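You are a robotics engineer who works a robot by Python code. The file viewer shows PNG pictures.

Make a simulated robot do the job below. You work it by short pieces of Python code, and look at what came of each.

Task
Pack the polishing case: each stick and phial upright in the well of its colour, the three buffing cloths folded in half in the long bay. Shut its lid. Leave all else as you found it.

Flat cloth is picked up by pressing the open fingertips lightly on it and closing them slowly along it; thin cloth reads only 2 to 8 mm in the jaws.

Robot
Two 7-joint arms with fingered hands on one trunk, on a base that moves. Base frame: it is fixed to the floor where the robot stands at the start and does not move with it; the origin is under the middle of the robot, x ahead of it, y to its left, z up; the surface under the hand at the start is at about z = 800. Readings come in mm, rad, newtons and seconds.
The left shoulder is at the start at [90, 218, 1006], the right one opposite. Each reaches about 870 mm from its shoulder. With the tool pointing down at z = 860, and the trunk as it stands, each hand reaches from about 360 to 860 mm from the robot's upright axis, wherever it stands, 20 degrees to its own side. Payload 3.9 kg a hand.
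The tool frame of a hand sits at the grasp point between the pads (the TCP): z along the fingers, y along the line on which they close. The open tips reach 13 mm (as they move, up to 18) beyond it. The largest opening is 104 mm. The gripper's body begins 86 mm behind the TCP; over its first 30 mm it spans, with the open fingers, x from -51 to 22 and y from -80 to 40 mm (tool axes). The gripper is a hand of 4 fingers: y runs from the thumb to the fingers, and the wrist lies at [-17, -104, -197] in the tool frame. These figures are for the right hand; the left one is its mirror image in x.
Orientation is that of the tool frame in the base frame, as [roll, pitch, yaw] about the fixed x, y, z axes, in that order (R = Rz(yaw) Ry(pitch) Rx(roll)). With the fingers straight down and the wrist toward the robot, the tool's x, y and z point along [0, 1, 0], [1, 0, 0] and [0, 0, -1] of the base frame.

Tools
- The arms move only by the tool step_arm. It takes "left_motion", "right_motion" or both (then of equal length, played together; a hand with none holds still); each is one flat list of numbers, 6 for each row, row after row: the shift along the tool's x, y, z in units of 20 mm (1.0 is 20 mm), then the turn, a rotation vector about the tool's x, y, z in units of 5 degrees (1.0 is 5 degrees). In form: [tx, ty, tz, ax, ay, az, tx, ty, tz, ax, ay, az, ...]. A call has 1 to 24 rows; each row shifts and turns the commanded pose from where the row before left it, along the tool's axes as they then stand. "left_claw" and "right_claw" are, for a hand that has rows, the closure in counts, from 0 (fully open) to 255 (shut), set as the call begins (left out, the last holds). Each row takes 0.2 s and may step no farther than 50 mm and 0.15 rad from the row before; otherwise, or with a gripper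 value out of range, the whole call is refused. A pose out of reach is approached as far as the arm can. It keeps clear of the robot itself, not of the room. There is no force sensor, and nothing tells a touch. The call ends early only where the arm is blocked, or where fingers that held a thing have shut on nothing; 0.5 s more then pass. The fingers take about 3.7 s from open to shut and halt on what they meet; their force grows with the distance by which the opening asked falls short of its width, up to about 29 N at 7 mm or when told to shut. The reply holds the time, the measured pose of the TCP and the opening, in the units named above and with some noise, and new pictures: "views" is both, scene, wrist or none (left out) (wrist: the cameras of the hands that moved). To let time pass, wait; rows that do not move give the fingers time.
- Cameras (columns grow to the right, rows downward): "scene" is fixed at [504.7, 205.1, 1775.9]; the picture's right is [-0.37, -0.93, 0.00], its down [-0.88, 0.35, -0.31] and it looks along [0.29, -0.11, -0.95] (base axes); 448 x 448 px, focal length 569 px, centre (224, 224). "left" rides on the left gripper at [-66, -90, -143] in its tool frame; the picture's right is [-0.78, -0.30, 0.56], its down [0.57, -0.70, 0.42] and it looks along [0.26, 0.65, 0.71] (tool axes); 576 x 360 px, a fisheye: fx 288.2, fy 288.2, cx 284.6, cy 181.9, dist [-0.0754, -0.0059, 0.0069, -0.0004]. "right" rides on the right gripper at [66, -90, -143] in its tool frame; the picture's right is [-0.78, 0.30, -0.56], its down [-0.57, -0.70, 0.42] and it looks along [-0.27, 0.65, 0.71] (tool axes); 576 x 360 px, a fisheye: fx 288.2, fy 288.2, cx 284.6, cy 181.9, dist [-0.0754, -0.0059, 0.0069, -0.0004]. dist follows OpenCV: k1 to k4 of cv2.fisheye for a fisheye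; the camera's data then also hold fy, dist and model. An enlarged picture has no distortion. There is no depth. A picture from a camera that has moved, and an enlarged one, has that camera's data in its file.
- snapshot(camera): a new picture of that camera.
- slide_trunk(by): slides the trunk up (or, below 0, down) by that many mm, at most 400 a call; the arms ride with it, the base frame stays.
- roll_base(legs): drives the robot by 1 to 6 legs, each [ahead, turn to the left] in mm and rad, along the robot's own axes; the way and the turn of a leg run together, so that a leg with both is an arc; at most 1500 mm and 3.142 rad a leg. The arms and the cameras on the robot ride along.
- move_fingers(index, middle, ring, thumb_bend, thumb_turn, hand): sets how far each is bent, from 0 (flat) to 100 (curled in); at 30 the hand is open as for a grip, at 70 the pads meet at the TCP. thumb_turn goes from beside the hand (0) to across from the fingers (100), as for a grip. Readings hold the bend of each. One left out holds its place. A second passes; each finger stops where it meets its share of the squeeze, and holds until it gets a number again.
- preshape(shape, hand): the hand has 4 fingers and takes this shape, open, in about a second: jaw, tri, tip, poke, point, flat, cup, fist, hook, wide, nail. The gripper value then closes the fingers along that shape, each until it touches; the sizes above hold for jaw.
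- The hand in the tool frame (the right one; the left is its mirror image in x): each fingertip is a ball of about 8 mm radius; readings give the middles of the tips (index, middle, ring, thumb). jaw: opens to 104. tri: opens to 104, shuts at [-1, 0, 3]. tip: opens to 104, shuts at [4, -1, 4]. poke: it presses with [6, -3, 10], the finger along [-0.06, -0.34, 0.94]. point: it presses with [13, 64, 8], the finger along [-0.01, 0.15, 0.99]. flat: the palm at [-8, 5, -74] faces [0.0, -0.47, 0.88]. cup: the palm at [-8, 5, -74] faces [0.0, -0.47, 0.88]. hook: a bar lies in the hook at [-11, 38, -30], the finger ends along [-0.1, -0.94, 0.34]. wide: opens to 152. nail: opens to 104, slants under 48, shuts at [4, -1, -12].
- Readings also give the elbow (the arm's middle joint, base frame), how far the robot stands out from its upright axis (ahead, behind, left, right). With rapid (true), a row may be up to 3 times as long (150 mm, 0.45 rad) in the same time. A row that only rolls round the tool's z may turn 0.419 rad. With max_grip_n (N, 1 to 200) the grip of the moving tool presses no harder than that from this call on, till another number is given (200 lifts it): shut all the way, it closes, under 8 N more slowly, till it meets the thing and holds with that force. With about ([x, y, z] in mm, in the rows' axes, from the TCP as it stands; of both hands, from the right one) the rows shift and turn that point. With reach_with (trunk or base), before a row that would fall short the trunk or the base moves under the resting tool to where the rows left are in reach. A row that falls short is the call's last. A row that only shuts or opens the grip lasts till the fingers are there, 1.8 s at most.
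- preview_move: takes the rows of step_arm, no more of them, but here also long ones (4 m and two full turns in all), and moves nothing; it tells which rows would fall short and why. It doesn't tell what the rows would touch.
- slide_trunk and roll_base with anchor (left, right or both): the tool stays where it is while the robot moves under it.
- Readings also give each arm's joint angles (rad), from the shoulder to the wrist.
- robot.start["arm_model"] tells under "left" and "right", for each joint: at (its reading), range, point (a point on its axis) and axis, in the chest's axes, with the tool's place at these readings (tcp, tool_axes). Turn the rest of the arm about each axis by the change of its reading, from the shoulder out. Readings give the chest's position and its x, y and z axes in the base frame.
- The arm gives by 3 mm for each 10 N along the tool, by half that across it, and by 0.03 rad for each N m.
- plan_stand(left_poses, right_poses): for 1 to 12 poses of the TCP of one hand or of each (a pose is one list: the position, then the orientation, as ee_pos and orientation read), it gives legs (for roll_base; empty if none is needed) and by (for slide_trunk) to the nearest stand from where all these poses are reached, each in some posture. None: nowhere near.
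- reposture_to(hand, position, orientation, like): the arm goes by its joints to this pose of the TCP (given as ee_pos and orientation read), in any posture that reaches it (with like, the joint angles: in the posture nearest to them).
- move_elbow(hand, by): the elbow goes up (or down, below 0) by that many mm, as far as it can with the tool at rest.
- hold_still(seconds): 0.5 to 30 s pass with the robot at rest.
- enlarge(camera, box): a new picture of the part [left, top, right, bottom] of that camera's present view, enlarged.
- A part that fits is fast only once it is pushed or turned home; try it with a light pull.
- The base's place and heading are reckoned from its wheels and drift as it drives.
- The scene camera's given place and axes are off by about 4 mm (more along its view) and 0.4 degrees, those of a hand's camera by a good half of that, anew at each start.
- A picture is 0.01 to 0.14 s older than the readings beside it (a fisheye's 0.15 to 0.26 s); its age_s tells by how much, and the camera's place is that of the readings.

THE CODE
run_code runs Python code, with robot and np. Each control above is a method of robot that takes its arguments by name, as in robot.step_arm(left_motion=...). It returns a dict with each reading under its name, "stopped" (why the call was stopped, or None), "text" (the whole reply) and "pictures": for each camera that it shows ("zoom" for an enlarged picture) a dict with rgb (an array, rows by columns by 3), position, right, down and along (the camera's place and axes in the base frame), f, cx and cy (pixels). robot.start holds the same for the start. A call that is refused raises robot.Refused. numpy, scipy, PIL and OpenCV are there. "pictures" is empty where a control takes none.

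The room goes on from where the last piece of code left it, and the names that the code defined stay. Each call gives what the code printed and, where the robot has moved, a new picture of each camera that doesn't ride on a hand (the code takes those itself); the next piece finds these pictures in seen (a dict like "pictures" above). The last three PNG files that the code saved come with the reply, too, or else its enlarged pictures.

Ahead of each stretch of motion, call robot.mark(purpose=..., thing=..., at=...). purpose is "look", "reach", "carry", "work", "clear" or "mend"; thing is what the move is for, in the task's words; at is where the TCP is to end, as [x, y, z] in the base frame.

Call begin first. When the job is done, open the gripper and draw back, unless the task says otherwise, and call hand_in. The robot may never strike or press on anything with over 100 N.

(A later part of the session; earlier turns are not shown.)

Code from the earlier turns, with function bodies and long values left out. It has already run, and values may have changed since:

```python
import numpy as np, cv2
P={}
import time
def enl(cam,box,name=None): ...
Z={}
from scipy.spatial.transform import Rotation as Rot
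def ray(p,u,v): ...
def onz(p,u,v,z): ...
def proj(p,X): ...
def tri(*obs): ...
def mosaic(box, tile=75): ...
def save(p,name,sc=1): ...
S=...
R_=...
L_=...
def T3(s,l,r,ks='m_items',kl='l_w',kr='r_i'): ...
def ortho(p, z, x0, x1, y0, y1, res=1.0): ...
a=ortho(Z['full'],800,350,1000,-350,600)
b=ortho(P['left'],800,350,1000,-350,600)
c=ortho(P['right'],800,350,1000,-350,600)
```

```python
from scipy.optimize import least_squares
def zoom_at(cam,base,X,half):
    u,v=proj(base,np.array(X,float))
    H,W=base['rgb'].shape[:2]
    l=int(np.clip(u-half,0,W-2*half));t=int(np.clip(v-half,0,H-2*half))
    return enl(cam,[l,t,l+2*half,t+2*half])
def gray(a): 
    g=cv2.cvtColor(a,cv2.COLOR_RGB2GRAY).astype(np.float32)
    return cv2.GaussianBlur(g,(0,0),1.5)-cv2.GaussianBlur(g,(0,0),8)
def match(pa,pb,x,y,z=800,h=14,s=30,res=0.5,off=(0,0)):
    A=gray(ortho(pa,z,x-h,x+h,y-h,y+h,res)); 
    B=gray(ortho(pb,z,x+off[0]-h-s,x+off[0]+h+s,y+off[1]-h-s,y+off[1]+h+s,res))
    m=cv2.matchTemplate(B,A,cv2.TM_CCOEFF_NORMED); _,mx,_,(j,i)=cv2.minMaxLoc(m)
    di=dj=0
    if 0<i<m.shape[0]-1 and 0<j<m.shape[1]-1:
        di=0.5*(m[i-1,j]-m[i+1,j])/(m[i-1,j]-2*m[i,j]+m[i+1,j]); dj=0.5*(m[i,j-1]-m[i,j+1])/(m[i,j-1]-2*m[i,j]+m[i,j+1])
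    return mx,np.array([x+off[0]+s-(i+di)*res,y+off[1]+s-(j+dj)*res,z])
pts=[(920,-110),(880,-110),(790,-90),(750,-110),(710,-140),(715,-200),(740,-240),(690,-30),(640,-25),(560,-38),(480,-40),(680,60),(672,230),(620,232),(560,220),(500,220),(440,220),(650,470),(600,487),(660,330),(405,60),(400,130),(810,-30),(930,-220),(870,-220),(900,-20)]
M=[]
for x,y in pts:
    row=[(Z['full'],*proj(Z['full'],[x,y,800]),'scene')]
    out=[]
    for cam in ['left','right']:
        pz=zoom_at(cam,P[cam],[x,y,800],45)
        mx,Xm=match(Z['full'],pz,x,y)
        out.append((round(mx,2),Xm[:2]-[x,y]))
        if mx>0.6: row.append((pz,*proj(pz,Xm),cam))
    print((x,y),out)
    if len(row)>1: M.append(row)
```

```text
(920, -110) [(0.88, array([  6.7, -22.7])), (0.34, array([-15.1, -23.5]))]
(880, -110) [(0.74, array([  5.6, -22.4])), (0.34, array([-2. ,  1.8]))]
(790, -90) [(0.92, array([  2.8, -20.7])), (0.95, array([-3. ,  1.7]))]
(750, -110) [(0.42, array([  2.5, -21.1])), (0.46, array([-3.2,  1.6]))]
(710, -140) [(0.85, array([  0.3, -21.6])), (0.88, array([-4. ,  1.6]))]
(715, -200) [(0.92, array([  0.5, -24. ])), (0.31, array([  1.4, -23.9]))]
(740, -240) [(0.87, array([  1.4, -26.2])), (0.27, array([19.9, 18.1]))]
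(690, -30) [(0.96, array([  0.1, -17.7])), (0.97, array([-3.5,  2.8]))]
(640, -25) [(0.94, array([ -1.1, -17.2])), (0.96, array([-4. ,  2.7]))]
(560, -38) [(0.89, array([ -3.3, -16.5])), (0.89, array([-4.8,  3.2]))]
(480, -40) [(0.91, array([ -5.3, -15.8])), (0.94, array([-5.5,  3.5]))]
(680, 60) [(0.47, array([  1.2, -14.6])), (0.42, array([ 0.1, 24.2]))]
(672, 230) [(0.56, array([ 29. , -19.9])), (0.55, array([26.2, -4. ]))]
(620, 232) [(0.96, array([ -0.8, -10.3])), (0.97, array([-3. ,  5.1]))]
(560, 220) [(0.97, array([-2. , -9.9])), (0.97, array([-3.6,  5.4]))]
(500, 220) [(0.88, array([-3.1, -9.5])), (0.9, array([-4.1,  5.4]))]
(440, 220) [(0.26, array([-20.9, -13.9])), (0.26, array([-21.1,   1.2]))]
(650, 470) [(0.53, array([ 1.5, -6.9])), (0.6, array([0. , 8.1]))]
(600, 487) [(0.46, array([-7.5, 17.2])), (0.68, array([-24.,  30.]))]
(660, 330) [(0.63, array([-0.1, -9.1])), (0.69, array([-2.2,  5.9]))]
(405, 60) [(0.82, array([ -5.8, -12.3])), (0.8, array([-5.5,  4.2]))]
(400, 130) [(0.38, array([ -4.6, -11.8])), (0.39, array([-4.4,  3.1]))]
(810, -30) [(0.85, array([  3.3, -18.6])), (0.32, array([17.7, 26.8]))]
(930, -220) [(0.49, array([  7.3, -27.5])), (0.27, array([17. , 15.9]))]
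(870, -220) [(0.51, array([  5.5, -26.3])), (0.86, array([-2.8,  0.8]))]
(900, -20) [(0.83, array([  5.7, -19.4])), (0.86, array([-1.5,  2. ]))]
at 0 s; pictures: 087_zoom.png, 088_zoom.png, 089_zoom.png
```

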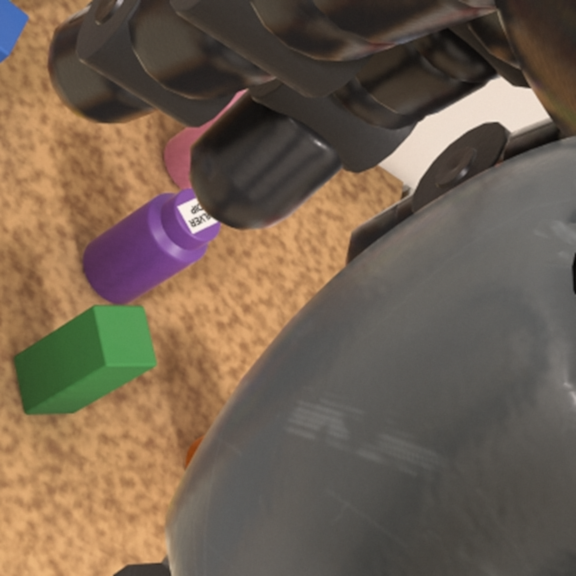

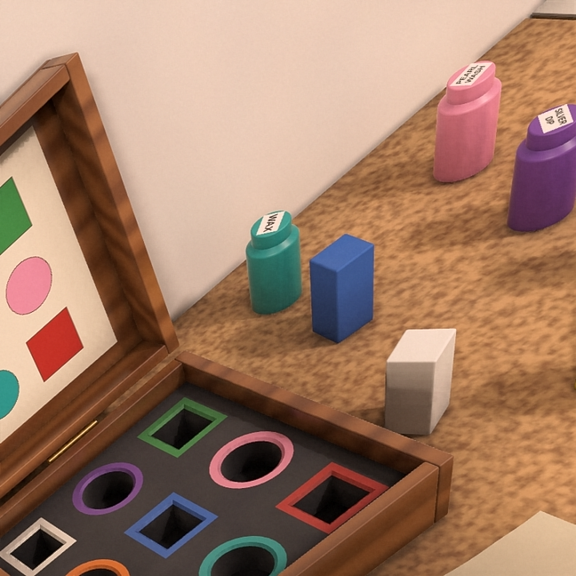

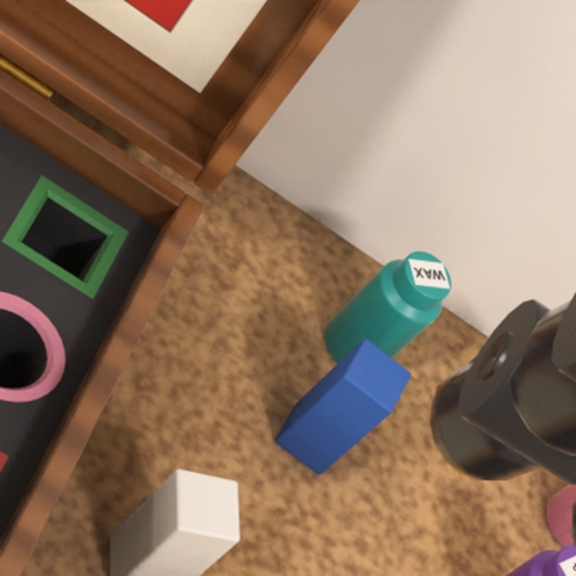

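```python
def corr(p,d):
    q=dict(p); Rm=Rot.from_rotvec(np.radians(d[3:6])).as_matrix()
    q['position']=p['position']+d[:3]
    for k in ['right','down','along']: q[k]=Rm@p[k]
    return q
obs=[(r,0) for r in M]
for k in S:
    for i in range(4):
        ob=[(Z['m_wells'],*S[k][i],'scene'),(Z['l_w'],L_[k][i][0]/1.5,L_[k][i][1]/1.5,'left')]
        if R_[k][i]: ob.append((Z['r_w'],R_[k][i][0]/1.5,R_[k][i][1]/1.5,'right'))
        obs.append((ob,1))
ci={'scene':0,'left':1,'right':2}
def res(v):
    out=[]
    for row,pl in obs:
        X=np.array([onz(corr(p,v[6*ci[c]:6*ci[c]+6]),u,w,v[18+pl])[:2] for p,u,w,c in row])
        out+=list(((X-X.mean(0))/0.3).ravel())
    return np.array(out)
sig=np.array([4,4,6,.4,.4,.4,4,4,4,.8,.8,.8,4,4,4,.5,.5,.5])
def full(v):
    r=res(v); r=np.sign(r)*np.sqrt(2*np.log1p(r*r/2))
    return np.r_[r,v[:18]/sig,(v[18]-800)/8]
v0=np.r_[np.zeros(18),800,825]
s0=least_squares(lambda v:np.r_[res(v),v[:18]/sig,(v[18]-800)/8],v0,loss='soft_l1')
s=least_squares(full,s0.x)
np.set_printoptions(precision=2,suppress=True,linewidth=160)
print(s.x[:18].reshape(3,6),s.x[18:],np.median(abs(res(s.x)))*0.3)
cov=np.linalg.inv(s.jac.T@s.jac); print(np.sqrt(np.diag(cov)))
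BA=s.x
```

```text
[[-1.85  1.7  -0.28 -0.12  0.26 -0.15]
 [ 0.91  0.18 -2.26  0.72  0.23  0.31]
 [ 0.94 -1.88  0.32 -0.16  0.16  0.05]] [808.28 838.17] 0.09940333398172285
[3.   2.75 4.76 0.17 0.21 0.28 2.59 2.65 2.49 0.09 0.1  0.28 2.59 2.69 2.51 0.1  0.12 0.28 5.38 5.12]
at 0 s; pictures: none, as the robot has not moved
```

```python
np.set_printoptions(precision=1,suppress=True,linewidth=160)
def C(k,cam): return corr(Z[k],BA[6*ci[cam]:6*ci[cam]+6])
def T3(s,l,r,ks='m_items',kl='l_w',kr='r_i',ss=1):
    ob=[]
    if s: ob.append((C(ks,'scene'),s[0]/ss,s[1]/ss))
    if l: ob.append((C(kl,'left'),l[0]/1.5,l[1]/1.5))
    if r: ob.append((C(kr,'right'),r[0]/1.5,r[1]/1.5))
    return tri(*ob)
print('case FR top',T3((843,548),(640,434),(622,740),'m_wells','l_w','r_w'))
print('case BR top',T3((556,32),(306,302),(818,350),'m_wells','l_w','r_w'))
print('case FR bot',T3((829,585),(634,505),(574,794),'m_wells','l_w','r_w'))
print('lid BR',T3((551,17),(296,296),(819,341),'m_wells','l_w','r_w'))
print('divider back',T3((33,308),(29,553),(344,66),'m_wells','l_w','r_w'))
print('white top',T3((213,635),(582,274),(190,351)),T3((270,682),(644,273),(261,365)),T3((224,735),(619,315),(263,435)),T3((166,686),(556,316),(190,423)))
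print('blue top',T3((141,357),(461,187),(413,197)),T3((207,336),(508,155),(466,240)),T3((234,398),(542,168),(444,285)),T3((167,420),(494,202),(390,240)))
print('blue bot',T3((152,485),(496,291),(306,316)),T3((214,463),(540,258),(358,357)))
print('teal top',T3((112,219),(411,141),(488,119)))
print('purple top',T3((523,319),(768,12),None))
print('yellow top',T3((429,755),None,(311,609)),T3((491,723),None,(376,646)),T3((528,785),None,(354,714)),T3((464,819),None,(286,677)))
for k in S: 
    X=np.array([onz(C('m_wells','scene'),*q,838.2) for q in S[k]]); print(k,X.mean(0),np.linalg.norm(X[0]-X[1]),np.linalg.norm(X[1]-X[2]),np.degrees(np.arctan2(*(X[0]-X[3]+X[1]-X[2])[[1,0]])))
Z['r_lid']=enl('right',[150,0,310,160]); save(Z['r_lid'],'a.png',1.5)
Z['l_lid']=enl('left',[250,0,430,180]); save(Z['l_lid'],'b.png',1.5)
Z['m_lid']=mosaic([20,75,245,225]); save(Z['m_lid'],'c.png')
```

```text
case FR top (array([684.1,  18.2, 852.4]), [0.2, 0.3, 0.3])
case BR top (array([858.5,  33. , 852.6]), [0.3, 0.9, 0.7])
case FR bot (array([683.8,  17.8, 811.2]), [0.1, 0.4, 0.5])
lid BR (array([862.8,  33.9, 854.2]), [1.1, 0.5, 1.4])
divider back (array([836.6, 204.8, 849.1]), [0.4, 0.5, 0.8])
white top (array([753.9, -14.2, 866.8]), [8.8, 3.3, 11.6]) (array([737. , -22.9, 878.9]), [4.9, 7.8, 8.3]) (array([737.9, -22.6, 855.4]), [8.0, 4.3, 12.0]) (array([757. , -14.4, 839.6]), [4.7, 8.1, 9.4])
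blue top (array([848.5, -39.6, 858.8]), [0.1, 0.3, 0.4]) (array([847.3, -60.5, 858.6]), [0.3, 0.5, 0.3]) (array([826.3, -59.8, 859.1]), [0.3, 0.1, 0.2]) (array([827.4, -38.8, 859.2]), [0.3, 0.2, 0.5])
blue bot (array([827. , -38.5, 809.7]), [0.3, 0.3, 0.2]) (array([825.8, -59.1, 810.8]), [0.1, 0.4, 0.5])
teal top (array([891. , -48.2, 863.3]), [0.0, 0.3, 0.2])
purple top (array([ 816.6, -147.9,  862.1]), [0.1, 0.1])
yellow top (array([705.5, -65.5, 859.9]), [0.1, 0.1]) (array([707.7, -86. , 859.4]), [0.2, 0.2]) (array([687.3, -88.1, 858.7]), [0.1, 0.1]) (array([684.9, -67.1, 859.2]), [0.1, 0.1])
white [812.7 170.2 838.2] 34.17418409722266 34.21292115722871 4.935968513636241
green [821.9  63.6 838.2] 34.421117298757515 34.16810482057455 4.705109461018814
blue [764.1 112.3 838.2] 34.45695836225662 34.275483279921794 4.613589084146855
yellow [706.1 161.1 838.2] 34.689664899095185 34.549709025655766 4.401398092441038
red [715.2  54.7 838.2] 34.86680303343648 34.18137879484124 4.0581606292384755
at 0 s; pictures: a.png, b.png, c.png
```

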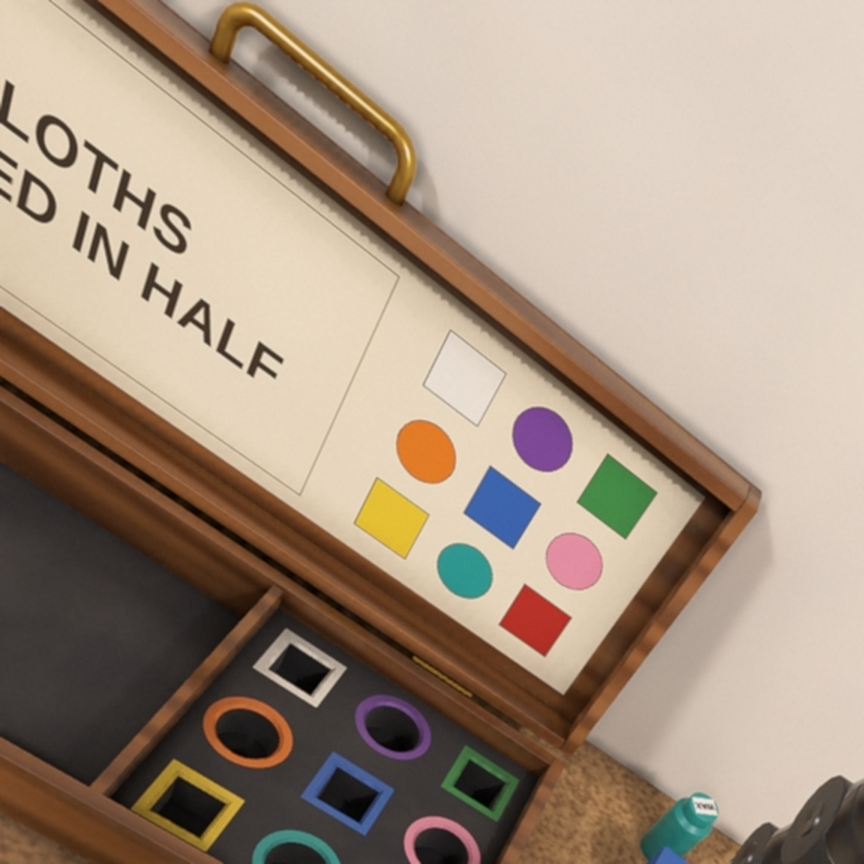

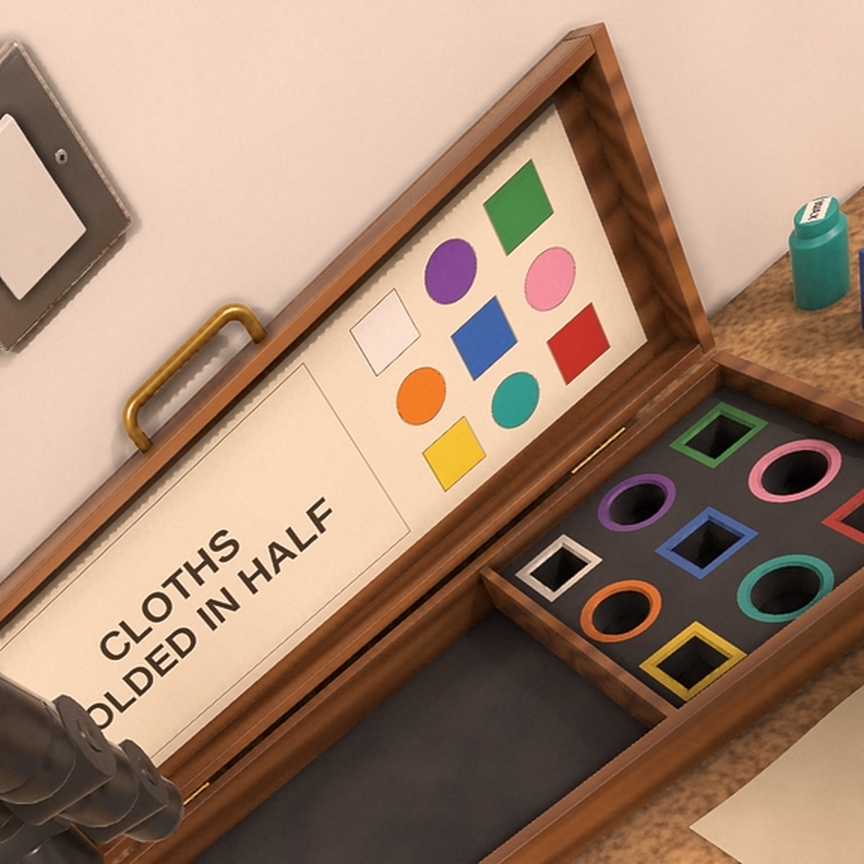

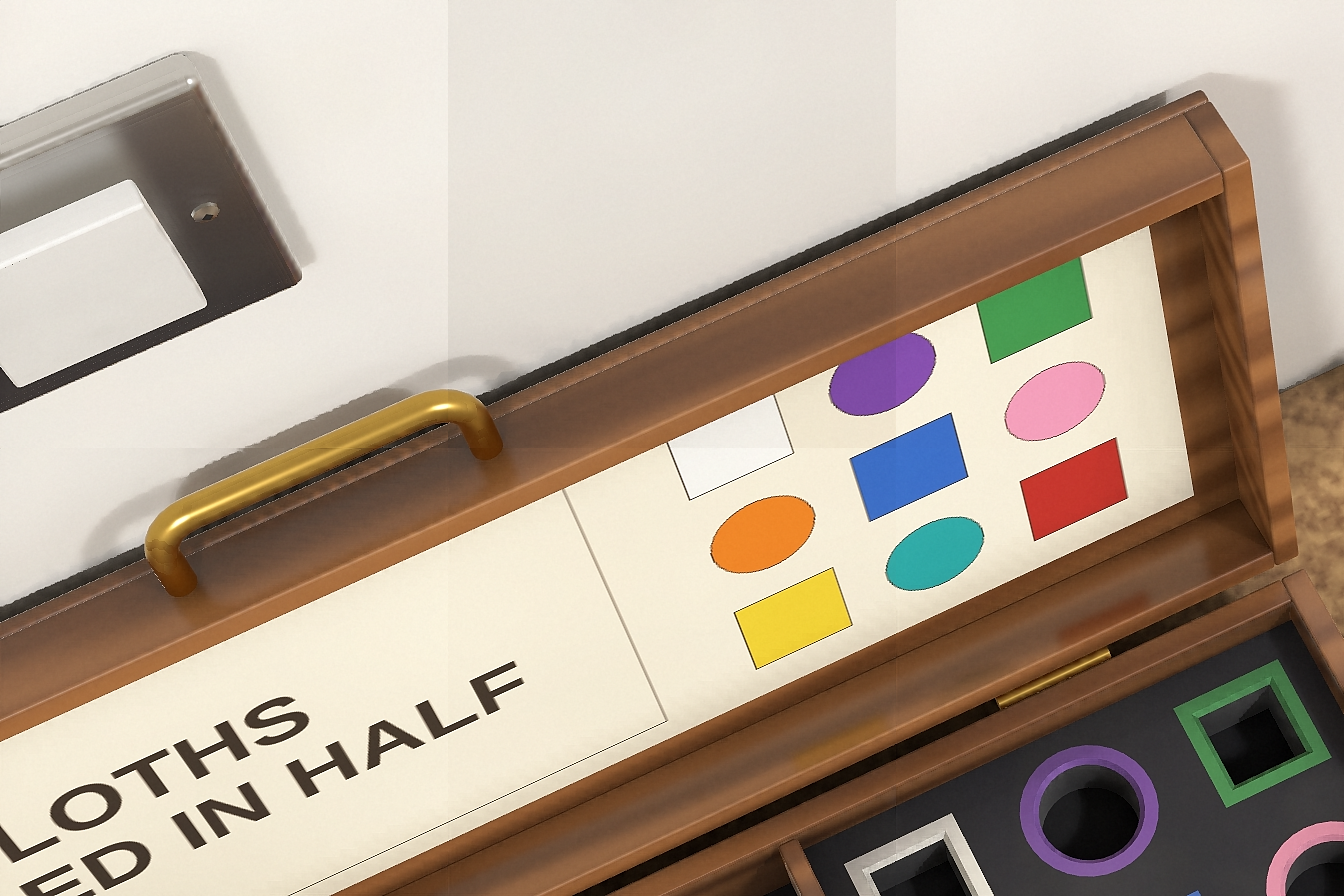

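```python
kw=dict(ks='m_lid',kl='l_lid',kr='r_lid')
print('lid top right front corner',T3((1249,160),(604,23),(761,494),**kw))
print('lid bottom right',T3((1298,552),(714,346),(570,754),**kw))
print('handle right foot',T3((488,446),(259,337),(397,197),**kw))
print('handle left foot',T3((180,584),(144,446),(220,57),**kw))
print('handle mid',T3((302,460),(176,352),(326,66),**kw))
print('label red corner',T3((1128,497),(609,346),(549,656),**kw), T3((1116,438),(593,302),(571,618),**kw))
print('label green',T3((1092,318),(553,212),(627,538),**kw))
F=C('full','scene'); k=1792/1254
def f2(u,v,z): return onz(F,u*k,v*k,z)
print('wall',f2(665,392,808.3),f2(1012,232,808.3))
print('table front',f2(1254,1062,808.3),f2(920,1254,808.3), 'left edge',f2(62,1100,808.3),f2(95,1195,808.3))
print('beige',[f2(*q,809) for q in [(526,913),(845,762),(1044,1139)]])
print('grey',[f2(*q,809) for q in [(129,1115),(469,953)]])
print('black',[f2(*q,809) for q in [(898,728),(1195,586),(1112,1092)]])
print('case FL top',f2(46,1090,852.4),'inner',f2(62,1074,852.4),'div front',f2(532,838,849),'bay floor',f2(68,1066,813),f2(3,845,813),f2(424,627,813))
Lc=corr(P['left'],BA[6:12]);Rc=corr(P['right'],BA[12:18])
print('grey near',onz(Lc,757/2,719/2,809),onz(Lc,973/2,579/2,809),'beige near',onz(Lc,1007/2,541/2,809))
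print('black near right',onz(C('r_all','right'),668/1.5,464/1.5,809))
Sm=C('m_items','scene')
tops={'blue':[(141,357),(207,336),(234,398),(167,420)],'white':[(213,635),(270,682),(224,735),(166,686)],'yellow':[(429,755),(491,723),(528,785),(464,819)],'green':[(569,468),(633,505),(597,564),(533,525)]}
for c,q in tops.items():
    X=np.array([onz(Sm,*u,859) for u in q]); e=X[0]-X[3]+X[1]-X[2]
    print(c,X.mean(0),np.linalg.norm(X[0]-X[1]),np.linalg.norm(X[1]-X[2]),np.degrees(np.arctan2(e[1],e[0])))
for c,q in {'teal':(112,219),'pink':(472,106),'purple':(523,319),'orange':(805,385)}.items(): print(c,onz(Sm,*q,863))
X=np.array([onz(C('s_red','scene'),*u,860) for u in [(191,224),(238,200),(268,252),(222,277)]]);e=X[0]-X[3]+X[1]-X[2];print('red',X.mean(0),np.linalg.norm(X[0]-X[1]),np.degrees(np.arctan2(e[1],e[0])))
Sw=C('m_wells','scene')
print('sq inner',np.linalg.norm(onz(Sw,613,491,838)-onz(Sw,696,451,838)),np.linalg.norm(onz(Sw,620,497,835)-onz(Sw,690,461,835)))
print('round',np.linalg.norm(onz(Sw,438,592,838)-onz(Sw,581,592,838)),np.linalg.norm(onz(Sw,450,592,838)-onz(Sw,569,592,838)),np.linalg.norm(onz(Sw,458,596,835)-onz(Sw,560,596,835)))
print('phial dia',np.linalg.norm(onz(Sm,61,240,853)-onz(Sm,155,240,853)),'cap',np.linalg.norm(onz(Sm,79,219,863)-onz(Sm,146,219,863)))
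```

```text
lid top right front corner (array([ 895.3,   38.6, 1032.2]), [1.2, 3.4, 3.3])
lid bottom right (array([863.5,  33.4, 855.4]), [0.8, 0.7, 0.8])
handle right foot (array([ 895.8,  235.9, 1025.7]), [0.5, 0.7, 0.7])
handle left foot (array([ 889.1,  315. , 1025.4]), [0.6, 1.5, 1.3])
handle mid (array([ 894.5,  275.8, 1050.3]), [0.7, 1.2, 1.3])
label red corner (array([887.6,  76. , 882.4]), [0.8, 0.6, 1.2]) (array([892.5,  76.9, 910.2]), [0.4, 0.5, 0.4])
label green (array([903.7,  78.1, 963.7]), [0.2, 0.2, 0.4])
wall [933.2   2.1 808.3] [ 956.6 -267.8  808.3]
table front [ 403.5 -153.7  808.3] [381.7  73.  808.3] left edge [644.2 500.2 808.3] [586.8 497.  808.3]
beige [array([644.2, 211.6, 809. ]), array([657.2,  -5. , 809. ]), array([411.1, -19.8, 809. ])]
grey [array([621.5, 466.4, 809. ]), array([634.8, 251.7, 809. ])]
black [array([664.7, -44.7, 809. ]), array([ 678.7, -261.8,  809. ]), array([419.7, -68.3, 809. ])]
case FL top [646.3 493.6 852.4] inner [651.2 483.1 852.4] div front [677.8 192.6 849. ] bay floor [660.6 490.4 813. ] [800.5 491.4 813. ] [836.1 207.5 813. ]
grey near [382.1 452.2 809. ] [389.5 237.4 809. ] beige near [396.7 195.4 809. ]
black near right [ 435.2 -276.1  809. ]
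blue [837.4 -49.4 859. ] 20.771509833096243 21.072072412099065 -2.332457932332817
white [747.2 -19.2 859. ] 21.17870650675508 20.96265584795046 -63.408534271798544
yellow [696.4 -76.8 859. ] 20.488602185453864 20.61911679688186 3.984636176448261
green [ 755.  -138.2  859. ] 21.189952422059534 21.71297165782903 -54.89439256796353
teal [891.1 -48.3 863. ]
pink [ 885.2 -163.6  863. ]
purple [ 816.3 -147.5  863. ]
orange [ 766.6 -214.8  863. ]
red [432.6 -39.3 860. ] 20.662357813223203 5.4075389001045275
sq inner 26.772735585179422 22.94976171409549
round 40.494223719272526 33.69799030714039 28.965685266177584
phial dia 28.12983498226046 cap 19.874242479989828
at 0 s; pictures: none, as the robot has not moved
```

```python
R0=np.array([[0,1,0],[1,0,0],[0,0,-1.]]).T
def ori(psi,tilt=0,pitch=0):
    # psi: heading of tool y (thumb->fingers); tilt: body leans toward tool +x ; pitch: body leans toward tool -y
    return Rot.from_euler('z',psi,degrees=True).as_matrix()@R0@Rot.from_euler('y',-tilt,degrees=True).as_matrix()@Rot.from_euler('x',-pitch,degrees=True).as_matrix()
def rpy(R): return Rot.from_matrix(R).as_euler('xyz')
def pose(p,R): return [float(x) for x in list(p)+list(rpy(R))]
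print(ori(90,15)@np.array([0,0,-100]), ori(0,0,15)@np.array([0,0,-100]))
items={'red':(432.6,-39.3),'yellow':(696.4,-76.8),'white':(747.2,-19.2),'green':(755,-138.2),'blue':(837.4,-49.4),'teal':(891.1,-48.3),'pink':(885.2,-163.6),'purple':(816.3,-147.5),'orange':(766.6,-214.8)}
for psi,t in [(95,15),(95,30),(50,15),(5,0)]:
    ps=[pose([*items[k],855],ori(psi,t)) for k in ['teal','pink','orange','yellow']]+[pose([812,170,865],ori(psi,t)),pose([706,161,900],ori(psi,t)),pose([822,63,865],ori(psi,t))]
    r=robot.plan_stand(right_poses=ps); print(psi,t,r['text'])
    r=robot.plan_stand(right_poses=ps+[pose([*items['red'],855],ori(psi,t))]); print('  +red',r['text'])
print('base front',onz(C('r_all','right'),345/1.5,463/1.5,60),onz(C('r_all','right'),450/1.5,520/1.5,60),onz(C('r_all','right'),250/1.5,492/1.5,60))
Z['r_t']=enl('right',[270,240,400,360],'a.png')
Z['l_t']=enl('left',[200,240,420,360],'b.png')
```

```text
[-25.9   0.   96.6] [-25.9   0.   96.6]
95 15 legs: [[225.0, 0.0], [0.0, 0.262]]
by: 0.0
  +red legs: [[375.0, 0.0]]
by: 300.0
95 30 legs: [[225.0, 0.0]]
by: 0.0
  +red legs: [[300.0, 0.0]]
by: 300.0
50 15 legs: [[0.0, 0.321], [237.2, 0.0], [0.0, -0.321]]
by: 0.0
  +red legs: [[0.0, 0.244], [309.2, 0.0], [0.0, -0.244]]
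by: 300.0
5 0 legs: [[0.0, 0.321], [237.2, 0.0], [0.0, -0.321]]
by: 0.0
  +red legs: [[0.0, 0.244], [309.2, 0.0], [0.0, -0.244]]
by: 300.0
base front [221.7 101.2  60. ] [ 185.6 -188.9   60. ] [140.4 218.4  60. ]
at 0 s; pictures: scene, a.png, b.png
```

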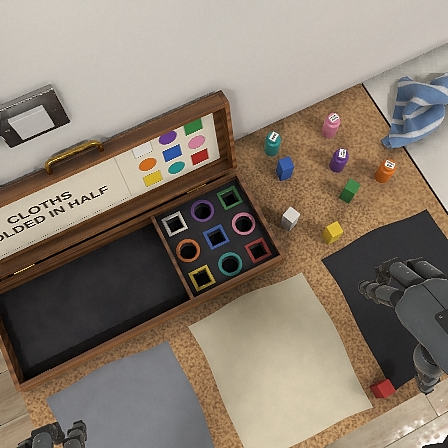

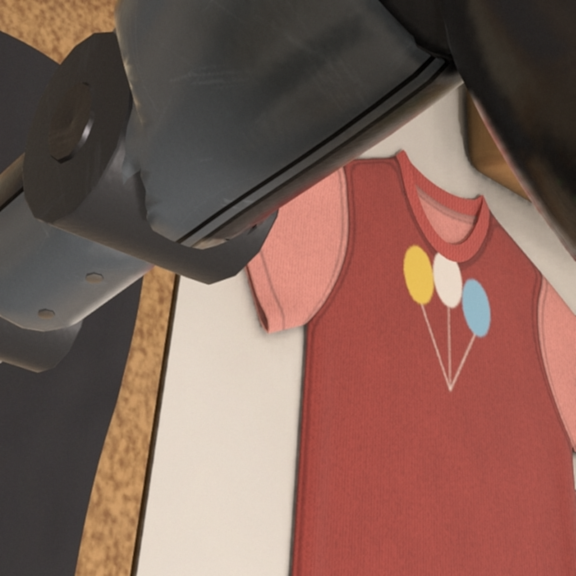

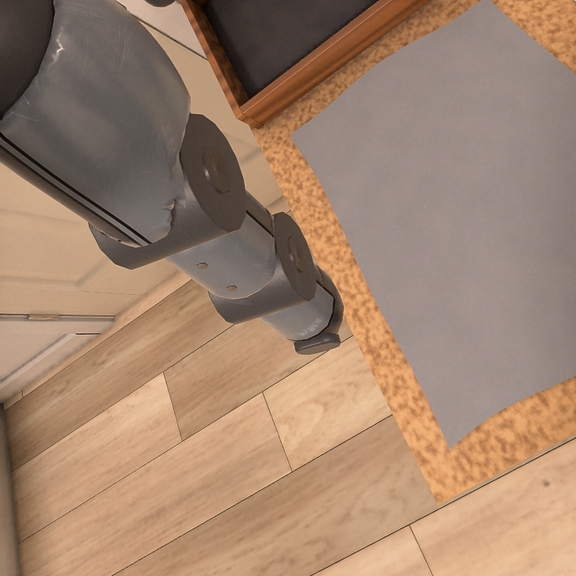

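```python
AM=robot.start['arm_model']
def rod(a,t):
    K=np.array([[0,-a[2],a[1]],[a[2],0,-a[0]],[-a[1],a[0],0]]); return np.eye(3)+np.sin(t)*K+(1-np.cos(t))*K@K
MD={h:dict(q0=np.array(AM[h]['at']),P=np.array(AM[h]['point']),A=np.array([np.array(a)/np.linalg.norm(a) for a in AM[h]['axis']]),tcp=np.array(AM[h]['tcp']),R=np.array(AM[h]['tool_axes']).T,lim=np.array(AM[h]['range'])) for h in AM}
def fk(h,q):
    m=MD[h];R=np.eye(3);t=np.zeros(3);Ps=[];As=[]
    for i in range(7):
        Ps.append(R@m['P'][i]+t);As.append(R@m['A'][i])
        Ri=rod(m['A'][i],q[i]-m['q0'][i]); t=R@(m['P'][i]-Ri@m['P'][i])+t; R=R@Ri
    return R@m['tcp']+t,R@m['R'],np.array(Ps),np.array(As)
def ik(h,p,R,q,base=(0,0,0,990.4),mar=0.08,it=80):
    Rb=Rot.from_euler('z',base[2]).as_matrix(); p=Rb.T@(np.array(p,float)-[base[0],base[1],base[3]]);R=Rb.T@R
    lim=MD[h]['lim'];lo=lim[:,0]+mar;hi=lim[:,1]-mar;lo=lo.copy();lo[3]=0.3
    q=np.clip(np.array(q,float),lo,hi)
    for _ in range(it):
        pp,RR,Ps,As=fk(h,q)
        e=np.r_[(p-pp)/300,Rot.from_matrix(R@RR.T).as_rotvec()]
        if np.linalg.norm(e)<1e-4: break
        J=np.r_[np.cross(As,pp-Ps).T/300,As.T]
        w=np.ones(7)
        for _ in range(3):
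            Jw=J*w; dq=w*(Jw.T@np.linalg.solve(Jw@Jw.T+1e-3*np.eye(6),e))
            bad=((q<=lo+1e-9)&(dq<0))|((q>=hi-1e-9)&(dq>0))
            if not bad.any(): break
            w[bad]=0
        dq*=min(1,0.3/max(abs(dq).max(),1e-9)); q=np.clip(q+dq,lo,hi)
    return q,np.linalg.norm(e[:3])*300+np.linalg.norm(e[3:])*300
qR=MD['right']['q0'];qL=MD['left']['q0']
wells={'white':(812.7,170.2),'purple':(817.3,116.9),'green':(821.9,63.6),'orange':(759.4,165.6),'blue':(764.1,112.3),'pink':(768.6,59.1),'yellow':(706.1,161.1),'teal':(710.7,107.8),'red':(715.2,54.7)}
np.set_printoptions(precision=2,suppress=True,linewidth=160)
for base in [(0,0,0,990),(130,0,0,990),(130,0,0.3,990),(180,0,0.3,990),(220,0,0,990)]:
  for psi,t,pi in [(95,20,0),(95,30,0),(50,20,0),(5,0,0)]:
    o=[]
    for k in items: o.append(k[:2]+':%d'%ik('right',[*items[k],855],ori(psi,t,pi),qR,base)[1])
    o.append('|')
    for k in ['white','green','yellow','red']: o.append(k[:2]+':%d'%ik('right',[*wells[k],865],ori(psi,t,pi),qR,base)[1])
    print(base,psi,t,' '.join(o))
```

```text
(0, 0, 0, 990) 95 20 re:11 ye:8 wh:5 gr:12 bl:87 te:148 pi:140 pu:63 or:22 | wh:120 gr:92 ye:10 re:0
(0, 0, 0, 990) 95 30 re:4 ye:0 wh:0 gr:0 bl:50 te:111 pi:104 pu:24 or:1 | wh:87 gr:56 ye:0 re:0
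(0, 0, 0, 990) 50 20 re:0 ye:154 wh:215 gr:150 bl:325 te:332 pi:413 pu:163 or:158 | wh:172 gr:197 ye:81 re:162
(0, 0, 0, 990) 5 0 re:0 ye:0 wh:0 gr:0 bl:39 te:100 pi:96 pu:22 or:2 | wh:100 gr:55 ye:0 re:0
(130, 0, 0, 990) 95 20 re:62 ye:33 wh:0 gr:54 bl:0 te:11 pi:14 pu:33 or:81 | wh:0 gr:0 ye:0 re:0
(130, 0, 0, 990) 95 30 re:352 ye:15 wh:0 gr:36 bl:0 te:0 pi:0 pu:16 or:66 | wh:0 gr:0 ye:0 re:0
(130, 0, 0, 990) 50 20 re:127 ye:7 wh:37 gr:140 bl:127 te:241 pi:271 pu:98 or:88 | wh:63 gr:110 ye:0 re:0
(130, 0, 0, 990) 5 0 re:42 ye:0 wh:0 gr:0 bl:0 te:0 pi:0 pu:0 or:0 | wh:0 gr:0 ye:0 re:0
(130, 0, 0.3, 990) 95 20 re:218 ye:187 wh:165 gr:178 bl:95 te:67 pi:102 pu:136 or:179 | wh:25 gr:59 ye:11 re:131
(130, 0, 0.3, 990) 95 30 re:290 ye:146 wh:116 gr:162 bl:81 te:57 pi:83 pu:128 or:20 | wh:15 gr:44 ye:1 re:81
(130, 0, 0.3, 990) 50 20 re:208 ye:1 wh:0 gr:54 bl:66 te:86 pi:106 pu:76 or:107 | wh:0 gr:32 ye:0 re:0
(130, 0, 0.3, 990) 5 0 re:107 ye:0 wh:0 gr:0 bl:0 te:0 pi:0 pu:0 or:0 | wh:0 gr:0 ye:0 re:0
(180, 0, 0.3, 990) 95 20 re:173 ye:178 wh:152 gr:232 bl:121 te:93 pi:122 pu:173 or:50 | wh:18 gr:69 ye:90 re:112
(180, 0, 0.3, 990) 95 30 re:262 ye:142 wh:106 gr:190 bl:103 te:79 pi:118 pu:160 or:24 | wh:9 gr:52 ye:0 re:64
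(180, 0, 0.3, 990) 50 20 re:145 ye:0 wh:0 gr:45 bl:50 te:49 pi:89 pu:62 or:115 | wh:0 gr:0 ye:0 re:0
(180, 0, 0.3, 990) 5 0 re:121 ye:0 wh:0 gr:0 bl:0 te:0 pi:0 pu:0 or:0 | wh:0 gr:0 ye:0 re:0
(220, 0, 0, 990) 95 20 re:264 ye:51 wh:0 gr:96 bl:2 te:0 pi:48 pu:73 or:141 | wh:0 gr:0 ye:195 re:0
(220, 0, 0, 990) 95 30 re:245 ye:39 wh:0 gr:78 bl:0 te:0 pi:31 pu:55 or:124 | wh:0 gr:0 ye:166 re:0
(220, 0, 0, 990) 50 20 re:106 ye:0 wh:0 gr:22 bl:57 te:141 pi:145 pu:100 or:65 | wh:0 gr:0 ye:0 re:0
(220, 0, 0, 990) 5 0 re:80 ye:0 wh:0 gr:0 bl:0 te:0 pi:0 pu:0 or:0 | wh:0 gr:0 ye:0 re:0
at 0 s; pictures: none, as the robot has not moved
```

```python
rng=np.random.default_rng(0)
def iks(h,p,R,base,n=25):
    lim=MD[h]['lim'];out=[]
    for i in range(n):
        q,e=ik(h,p,R,lim[:,0]+rng.random(7)*(lim[:,1]-lim[:,0]),base,mar=0.03,it=60)
        if e<0.5:
            mg=min((q-lim[:,0]).min(),(lim[:,1]-q).min()); out.append((mg,q,fk(h,q)[2][3]))
    out.sort(key=lambda a:-a[0]); return out
t0=time.time()
for base in [(130,0,0,990),(130,0,0,1100)]:
  for psi,t,pi in [(95,25,0),(50,20,0),(5,0,0)]:
    for nm,p in [('orange',(766,-215,855)),('pink',(885,-164,855)),('wellwhite',(812,170,865))]:
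        o=iks('right',p,ori(psi,t,pi),base)
        a=[x for x in o if x[1][5]>0][:1]+[x for x in o if x[1][5]<0][:1]
        print(base,psi,t,nm,len(o),[(round(x[0],2),x[1],x[2].round()) for x in a])
print(time.time()-t0)
```

```text
(130, 0, 0, 990) 95 25 orange 17 [(np.float64(1.04), array([ 1.37,  1.35, -1.43,  1.4 , -0.72,  0.97,  1.4 ]), array([ 258., -452.,   57.])), (np.float64(0.81), array([ 1.13,  1.31, -0.9 ,  1.71,  2.02, -1.05, -1.25]), array([ 253., -459.,   25.]))]
(130, 0, 0, 990) 95 25 pink 15 [(np.float64(0.54), array([ 1.36,  0.73, -1.05,  0.58, -1.05,  1.25,  1.33]), array([ 360., -324.,    4.])), (np.float64(0.72), array([ 1.27,  0.74, -0.72,  1.01,  1.71, -1.29, -1.39]), array([ 355., -336.,  -11.]))]
(130, 0, 0, 990) 95 25 wellwhite 12 [(np.float64(0.66), array([ 1.72,  0.31, -1.58,  0.7 , -0.81,  0.82,  1.84]), array([ 377., -179.,   55.])), (np.float64(0.7), array([ 1.53,  0.3 , -1.07,  1.09,  1.51, -0.97, -0.76]), array([ 380., -191.,   14.]))]
(130, 0, 0, 990) 50 20 orange 13 [(np.float64(0.37), array([ 1.75,  1.4 , -1.79,  1.62, -1.25,  0.64,  2.63]), array([ 245., -443.,  116.])), (np.float64(0.57), array([ 0.74,  1.01, -0.45,  1.94,  1.06, -1.3 , -0.16]), array([ 258., -436.,  -86.]))]
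(130, 0, 0, 990) 50 20 pink 18 [(np.float64(0.54), array([ 1.19,  0.75, -0.64,  0.99, -1.92,  1.13,  2.46]), array([ 346., -348.,  -30.])), (np.float64(1.11), array([ 1.43,  0.96, -1.26,  1.4 ,  1.4 , -0.88, -0.17]), array([ 335., -373.,   39.]))]
(130, 0, 0, 990) 50 20 wellwhite 4 [(np.float64(0.08), array([ 2.14,  0.16, -2.31,  0.8 , -0.59,  0.6 ,  2.92]), array([ 337., -114.,  141.])), (np.float64(0.67), array([ 1.71,  0.27, -1.41,  1.14,  1.18, -1.  ,  0.4 ]), array([ 375., -167.,   55.]))]
(130, 0, 0, 990) 5 0 orange 17 [(np.float64(0.44), array([ 1.89,  1.33, -1.9 ,  1.59, -1.49,  0.79, -2.57]), array([ 256., -426.,  138.])), (np.float64(0.35), array([ 2.13,  1.3 , -2.22,  1.97,  1.35, -0.67,  1.11]), array([ 245., -412.,  173.]))]
(130, 0, 0, 990) 5 0 pink 16 [(np.float64(0.2), array([ 1.42,  0.85, -1.09,  0.96, -1.84,  1.09, -2.8 ]), array([ 350., -348.,   29.])), (np.float64(0.61), array([ 1.88,  0.9 , -1.95,  1.37,  1.61, -0.73,  0.85]), array([ 335., -329.,  131.]))]
(130, 0, 0, 990) 5 0 wellwhite 8 [(np.float64(0.53), array([ 1.92,  0.13, -1.74,  0.56, -1.42,  1.05, -2.35]), array([ 353., -112.,   91.])), (np.float64(0.59), array([ 1.95,  0.18, -1.75,  1.02,  1.52, -1.03,  1.25]), array([ 354., -125.,  105.]))]
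(130, 0, 0, 1100) 95 25 orange 15 [(np.float64(1.15), array([ 1.09,  1.24, -1.3 ,  1.36, -0.8 ,  0.85,  1.3 ]), array([ 263., -452.,   -3.])), (np.float64(0.76), array([ 1.18,  1.29, -1.24,  1.68,  2.11, -0.78, -1.42]), array([ 260., -454.,   22.]))]
(130, 0, 0, 1100) 95 25 pink 16 [(np.float64(0.54), array([ 1.29,  0.71, -1.41,  0.58, -0.69,  1.05,  1.14]), array([ 357., -324.,  -28.])), (np.float64(0.84), array([ 1.12,  0.65, -0.72,  0.97,  1.65, -1.17, -1.5 ]), array([ 348., -328.,  -62.]))]
(130, 0, 0, 1100) 95 25 wellwhite 17 [(np.float64(0.56), array([ 1.36,  0.16, -1.04,  0.61, -1.48,  0.87,  1.81]), array([ 370., -170.,  -47.])), (np.float64(0.7), array([ 1.55,  0.29, -1.44,  1.06,  1.74, -0.66, -0.8 ]), array([ 379., -188.,    8.]))]
(130, 0, 0, 1100) 50 20 orange 14 [(np.float64(0.55), array([ 0.51,  0.71, -0.15,  1.6 , -2.23,  1.25,  2.45]), array([ 235., -394., -173.])), (np.float64(0.64), array([ 0.46,  0.58, -0.26,  1.87,  0.68, -1.36, -0.42]), array([ 228., -361., -205.]))]
(130, 0, 0, 1100) 50 20 pink 12 [(np.float64(0.54), array([ 1.2 ,  0.82, -1.1 ,  0.96, -1.62,  0.78,  2.47]), array([ 340., -358.,  -32.])), (np.float64(0.89), array([ 0.88,  0.53, -0.53,  1.3 ,  0.79, -1.12, -0.42]), array([ 322., -317., -131.]))]
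(130, 0, 0, 1100) 50 20 wellwhite 12 [(np.float64(0.07), array([ 1.24, -0.01, -0.55,  0.79, -2.66,  1.09,  2.93]), array([ 353., -139.,  -79.])), (np.float64(0.61), array([ 1.68,  0.21, -1.71,  1.12,  1.16, -0.75,  0.59]), array([ 374., -156.,   32.]))]
(130, 0, 0, 1100) 5 0 orange 14 [(np.float64(0.55), array([ 1.35,  1.27, -1.44,  1.59, -1.85,  0.81, -2.45]), array([ 273., -442.,   46.])), (np.float64(0.64), array([ 0.6 ,  0.88, -0.57,  1.87,  0.68, -1.3 ,  0.72]), array([ 244., -418., -137.]))]
(130, 0, 0, 1100) 5 0 pink 12 [(np.float64(0.27), array([ 1.47,  0.83, -1.55,  0.94, -1.59,  0.76, -2.73]), array([ 354., -340.,   27.])), (np.float64(1.08), array([ 1.38,  0.86, -1.48,  1.33,  1.12, -0.84,  0.9 ]), array([ 346., -355.,    8.]))]
(130, 0, 0, 1100) 5 0 wellwhite 15 [(np.float64(0.46), array([ 1.65,  0.06, -1.45,  0.55, -1.89,  1.01, -2.27]), array([ 363., -115.,   17.])), (np.float64(0.52), array([ 1.68,  0.12, -1.67,  0.99,  1.18, -1.01,  1.35]), array([ 368., -131.,   23.]))]
3.735039472579956
at 0 s; pictures: none, as the robot has not moved
```

```python
seedR=[np.array(x) for x in [[1.3,0.9,-1.0,1.4,1.5,-1.0,-0.3],[1.7,0.3,-1.5,1.1,1.4,-1,0.5],[0.7,1.0,-0.5,1.9,1.0,-1.3,-0.2],[1.2,1.3,-1.0,1.8,2.0,-1.0,-1.2],[1.6,1.5,-1.5,2.1,1.5,-0.8,0.8]]]
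def marg(h,p,R,base):
    for mar in [0.35,0.2,0.05]:
        for s_ in seedR:
            q,e=ik(h,p,R,s_,base,mar=mar,it=40)
            if e<0.5 and q[5]<0 and q[3]>0.3+mar*0.8: return int(mar*20)
    return 0
tests=[('right','red',(433,-39,855),ori(95,10)),('right','red5',(433,-39,855),ori(5,0)),('right','or',(766,-215,855),ori(95,20)),('right','pi',(885,-164,855),ori(95,20)),('right','te',(891,-48,855),ori(95,20)),('right','gr',(755,-138,855),ori(125,20)),('right','Ww',(812,170,865),ori(95,20)),('right','Wy',(706,161,900),ori(95,20)),
 ('right','blk',(557,-245,820),ori(5)),('left','blkL',(542,-75,820),ori(5)),('right','gry',(512,265,820),ori(5)),('left','gryL',(503,435,820),ori(5)),('right','bay',(790,262,920),ori(5,0,15)),('left','bayL',(775,435,920),ori(5,0,15)),('right','bay0',(700,255,830),ori(5,0,15)),('left','lid',(890,276,1050),ori(5,0,40))]
for base in [(0,0,0,990),(130,0,0,990),(130,20,0.3,990),(130,20,0.3,1050),(130,60,0.15,1020),(130,60,0.3,1020),(130,120,0.3,1020)]:
    print(base,' '.join(f'{n}:{marg(h,p,R,base)}' for h,n,p,R in tests))
```

```text
(0, 0, 0, 990) red:4 red5:0 or:1 pi:0 te:0 gr:0 Ww:0 Wy:7 blk:4 blkL:7 gry:7 gryL:7 bay:0 bayL:7 bay0:4 lid:7
(130, 0, 0, 990) red:0 red5:0 or:7 pi:7 te:7 gr:7 Ww:7 Wy:7 blk:0 blkL:4 gry:7 gryL:0 bay:7 bayL:7 bay0:7 lid:7
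(130, 20, 0.3, 990) red:0 red5:0 or:7 pi:7 te:7 gr:7 Ww:7 Wy:7 blk:0 blkL:7 gry:7 gryL:1 bay:7 bayL:7 bay0:7 lid:7
(130, 20, 0.3, 1050) red:0 red5:0 or:7 pi:7 te:7 gr:7 Ww:7 Wy:7 blk:0 blkL:7 gry:7 gryL:1 bay:7 bayL:7 bay0:7 lid:7
(130, 60, 0.15, 1020) red:0 red5:0 or:7 pi:7 te:7 gr:7 Ww:7 Wy:7 blk:0 blkL:7 gry:7 gryL:0 bay:7 bayL:7 bay0:7 lid:7
(130, 60, 0.3, 1020) red:0 red5:0 or:7 pi:7 te:7 gr:7 Ww:7 Wy:7 blk:0 blkL:7 gry:4 gryL:1 bay:7 bayL:7 bay0:7 lid:7
(130, 120, 0.3, 1020) red:0 red5:0 or:7 pi:7 te:7 gr:7 Ww:7 Wy:7 blk:0 blkL:7 gry:1 gryL:0 bay:7 bayL:7 bay0:7 lid:7
at 0 s; pictures: none, as the robot has not moved
```

```python
for base in [(0,0,0,1100),(0,0,0,1200),(140,0,0,1100),(140,0,0,1150),(140,0,0,1200),(140,0,0,1250),(140,0,0,1300),(60,0,0,1100),(60,0,0.2,1100)]:
    print(base,' '.join(f'{n}:{marg(h,p,R,base)}' for h,n,p,R in tests))
r=robot.preview_move(right_motion=[0,0,0,0,0,-18]); print(r['text'])
```

```text
(0, 0, 0, 1100) red:4 red5:4 or:0 pi:0 te:0 gr:0 Ww:0 Wy:7 blk:7 blkL:7 gry:7 gryL:7 bay:0 bayL:7 bay0:0 lid:7
(0, 0, 0, 1200) red:7 red5:7 or:0 pi:0 te:0 gr:0 Ww:0 Wy:0 blk:7 blkL:7 gry:4 gryL:7 bay:0 bayL:7 bay0:0 lid:7
(140, 0, 0, 1100) red:0 red5:0 or:7 pi:7 te:7 gr:7 Ww:7 Wy:7 blk:0 blkL:4 gry:7 gryL:4 bay:7 bayL:7 bay0:7 lid:7
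(140, 0, 0, 1150) red:0 red5:1 or:7 pi:7 te:7 gr:7 Ww:7 Wy:7 blk:1 blkL:7 gry:4 gryL:4 bay:4 bayL:7 bay0:4 lid:7
(140, 0, 0, 1200) red:1 red5:1 or:7 pi:7 te:0 gr:7 Ww:7 Wy:7 blk:4 blkL:7 gry:4 gryL:7 bay:4 bayL:7 bay0:4 lid:7
(140, 0, 0, 1250) red:4 red5:4 or:7 pi:0 te:0 gr:7 Ww:1 Wy:7 blk:4 blkL:7 gry:4 gryL:7 bay:1 bayL:7 bay0:1 lid:7
(140, 0, 0, 1300) red:4 red5:7 or:7 pi:0 te:0 gr:7 Ww:0 Wy:7 blk:7 blkL:7 gry:1 gryL:7 bay:0 bayL:7 bay0:0 lid:7
(60, 0, 0, 1100) red:1 red5:1 or:7 pi:0 te:0 gr:7 Ww:0 Wy:7 blk:4 blkL:7 gry:7 gryL:4 bay:0 bayL:7 bay0:4 lid:7
(60, 0, 0.2, 1100) red:0 red5:0 or:7 pi:0 te:0 gr:7 Ww:7 Wy:7 blk:1 blkL:7 gry:7 gryL:7 bay:7 bayL:7 bay0:7 lid:7
right hand would fall short: row 1 (row 1: joint 7 at its end (1 is at the shoulder); short by 0.0 mm and 0.733 rad; another posture of the arm reaches the last pose; with reach_with the robot looks for a place from which the rows are in reach)
right fingertips at the last pose, as now bent (base frame): [[491.0, 60.0, 1149.0], [514.0, 61.0, 1148.0], [538.0, 60.0, 1152.0], [503.0, -59.0, 1151.0]]
at 0 s; pictures: scene
```

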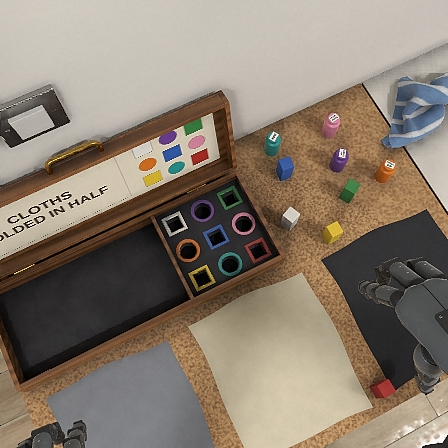

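```python
from scipy.spatial.transform import Slerp
ST={'r':robot.start}; CMD={}
def meas(h,r=None):
    r=r or ST['r']; return np.array(r[h+'_ee_pos'],float),Rot.from_euler('xyz',r[h+'_orientation']).as_matrix()
def sync(h): CMD[h]=meas(h)
sync('left');sync('right')
def show(h):
    r=ST['r'];p,R=meas(h)
    print(h,'t',r['time_s'],'pos',p,'err',p-CMD[h][0],'rot',np.degrees(Rot.from_matrix(R@CMD[h][1].T).as_rotvec()),'w',r[h+'_width'],'q',np.array(r[h+'_joint angles']),'elbow',r[h+'_elbow'],'STOP:' if r['stopped'] else '',r['stopped'] or '')
def dense(start,wps,blend=25):
    # polyline through waypoints with rounded corners
    Ps=[np.array(start[0],float)]+[np.array(w[0],float) for w in wps]; Rs=[start[1]]+[w[1] for w in wps]
    L=[max(np.linalg.norm(Ps[i+1]-Ps[i]),Rot.from_matrix(Rs[i+1]@Rs[i].T).magnitude()*330,1e-3) for i in range(len(wps))]
    s=np.r_[0,np.cumsum(L)]; sl=Slerp(s,Rot.from_matrix(np.array(Rs)))
    def lin(u): return np.array([np.interp(u,s,[p[k] for p in Ps]) for k in range(3)])
    def f(u):
        u=min(max(u,0),s[-1]); p=lin(u)
        for i in range(1,len(s)-1):
            b=min(blend,L[i-1]/2,L[i]/2)
            if abs(u-s[i])<b:
                t=(u-s[i]+b)/(2*b); p=(1-t)**2*lin(s[i]-b)+2*t*(1-t)*Ps[i]+t*t*lin(s[i]+b)
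        return p,sl(u).as_matrix()
    return f,s[-1]
def prof(n):
    if n<=2: return np.arange(1,n+1)/n
    k=np.arange(n)+0.5; ra=min(2.5,n/2); w=np.minimum(1,np.minimum(k,n-k)/ra+0.1); return np.cumsum(w)/w.sum()
def nrows(L,v):
    n=1
    while np.diff(np.r_[0,prof(n)]).max()*L>v: n+=1
    return n
def torows(start,seq):
    rows=[];p,R=start
    for p2,R2 in seq:
        rows.append(list(R.T@(p2-p)/20)+list(np.degrees(Rot.from_matrix(R.T@R2).as_rotvec())/5)); p,R=p2,R2
    return rows
def play(seqs,claw={},grip=None,views=None,**kw):
    n=len(list(seqs.values())[0])
    for a in range(0,n,24):
        args=dict(kw)
        for h,seq in seqs.items():
            part=seq[a:a+24]; args[h+'_motion']=[float(x) for r_ in torows(CMD[h],part) for x in r_]
            if h in claw and claw[h] is not None: args[h+'_claw']=int(claw[h])
        if grip: args['max_grip_n']=grip
        if views: args['views']=views
        r=robot.step_arm(**args); ST['r']=r
        for h,seq in seqs.items(): CMD[h]=seq[a:a+24][-1]
        if r['stopped']:
            for h in seqs: show(h)
            print(r['text'][:600]); 
            for h in seqs: sync(h)
            raise RuntimeError('stopped')
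    for h in seqs: show(h)
    return r
def go(paths,v=42,claw={},grip=None,n=None,hold=0,blend=25,**kw):
    fs={h:dense(CMD[h],w,blend) for h,w in paths.items()}
    n=n or max(nrows(L,v) for f,L in fs.values())
    seqs={h:[f(u*L) for u in prof(n)]+[f(L)]*hold for h,(f,L) in fs.items()}
    return play(seqs,claw,grip,**kw)
Rg=ori(95.4,15); pg=np.array([425,-39,965.])
best=[x for x in iks('right',pg,Rg,(0,0,0,990),60) if x[1][5]<0]
for b in best[:6]: print(b)
qg=best[0][1]
for t in np.linspace(0,1,9):
    p,R,Ps,As=fk('right',qR+(qg-qR)*t); print(p+[0,0,990],R[:,2],(p+R@[66,-90,-143]+[0,0,990]))
```

```text
(np.float64(0.18599705466173777), array([ 0.9 ,  0.63, -0.2 ,  2.33,  1.55, -1.8 , -0.24]), array([ 319.89, -348.27, -108.8 ]))
(np.float64(0.1814896722167081), array([ 0.99,  0.93, -0.32,  2.33,  1.72, -1.53, -0.25]), array([ 302.45, -407.33,  -47.11]))
(np.float64(0.18138090898289283), array([ 0.99,  0.94, -0.33,  2.33,  1.72, -1.52, -0.26]), array([ 301.78, -408.69,  -45.14]))
(np.float64(0.1772136771484325), array([ 1.14,  1.18, -0.5 ,  2.34,  1.87, -1.29, -0.3 ]), array([ 277.1 , -440.68,   19.12]))
(np.float64(0.1757331734203369), array([ 1.21,  1.24, -0.57,  2.34,  1.92, -1.23, -0.32]), array([ 268.5 , -446.37,   39.23]))
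(np.float64(0.17114532987525188), array([ 0.89,  0.59, -0.19,  2.33,  1.53, -1.84, -0.24]), array([ 321.14, -339.54, -115.29]))
[ 503.2    1.1 1151.7] [ 0.    0.01 -1.  ] [ 412.61   66.37 1294.67]
[ 418.21  136.47 1163.38] [-0.31  0.53 -0.79] [ 367.88   86.09 1330.22]
[ 334.97  190.69 1260.88] [-0.62  0.77 -0.15] [ 369.29   54.2  1375.32]
[ 337.96  162.32 1378.79] [-0.5   0.63  0.59] [ 420.85    0.96 1379.05]
[ 430.67  100.23 1425.82] [0.1  0.36 0.93] [ 477.77  -40.02 1320.86]
[ 538.44   54.14 1361.28] [0.75 0.21 0.63] [ 491.87  -60.18 1228.36]
[ 579.36   34.43 1219.77] [ 0.97  0.22 -0.05] [ 453.94  -74.76 1147.28]
[ 528.67   13.84 1071.08] [ 0.71  0.21 -0.67] [ 391.01 -100.17 1102.02]
[425. -39. 965.] [ 0.26  0.02 -0.97] [ 333.15 -138.08 1086.05]
at 0 s; pictures: none, as the robot has not moved
```

```python
robot.mark(purpose='reach',thing='red stick',at=[433,-39,855])
r=robot.preshape(shape='tri',hand='right'); ST['r']=r
print(r['right_fingertips'],r['right_bend'],r['right_width'])
Rg=ori(95.4,15); pg=np.array([420,-39,975.])
try:
    r=robot.reposture_to(hand='right',position=list(map(float,pg)),orientation=list(map(float,rpy(Rg))),like=[1.14,1.18,-0.5,2.34,1.87,-1.29,-0.3]); ST['r']=r
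    CMD['right']=(pg,Rg); show('right'); print(r['text'][:300])
except robot.Refused as e: print('refused',e)
def snap(c): return robot.snapshot(camera=c)['pictures'][c]
P1=snap('right'); save(P1,'a.png',1.7)
Z['l1']=enl('left',[440,100,576,300],'b.png')
```

```text
[[11.5, 58.1, 3.2], [-11.8, 60.2, 4.0], [-30.0, -6.6, -51.6], [0.1, -60.0, 1.2]] [30.0, 30.0, 93.0, 30.0, 98.0] 103.9
right t 5.9 pos [419.9 -38.9 974.6] err [-0.1  0.1 -0.4] rot [ 0.1  -0.12 -0.13] w 103.7 q [ 1.14  1.17 -0.46  2.34  1.88 -1.32 -0.28] elbow [279.2, -438.9, 1009.0]  
time_s: 5.9
left_ee_pos: [482.0, 365.6, 1154.4]
left_orientation: [3.138, 0.009, 1.569]
left_width: 103.7
left_shape: jaw
left_bend: [30.0, 30.0, 30.0, 30.0, 98.0]
left_fingertips: [[-12.4, 59.0, 2.9], [10.8, 60.7, 4.0], [35.5, 59.8, -0.4], [0.2, -60.2, 1.1]]
left_joint angles: [1.388, 1.751, -0.513
at 6 s; pictures: scene, a.png, b.png
```

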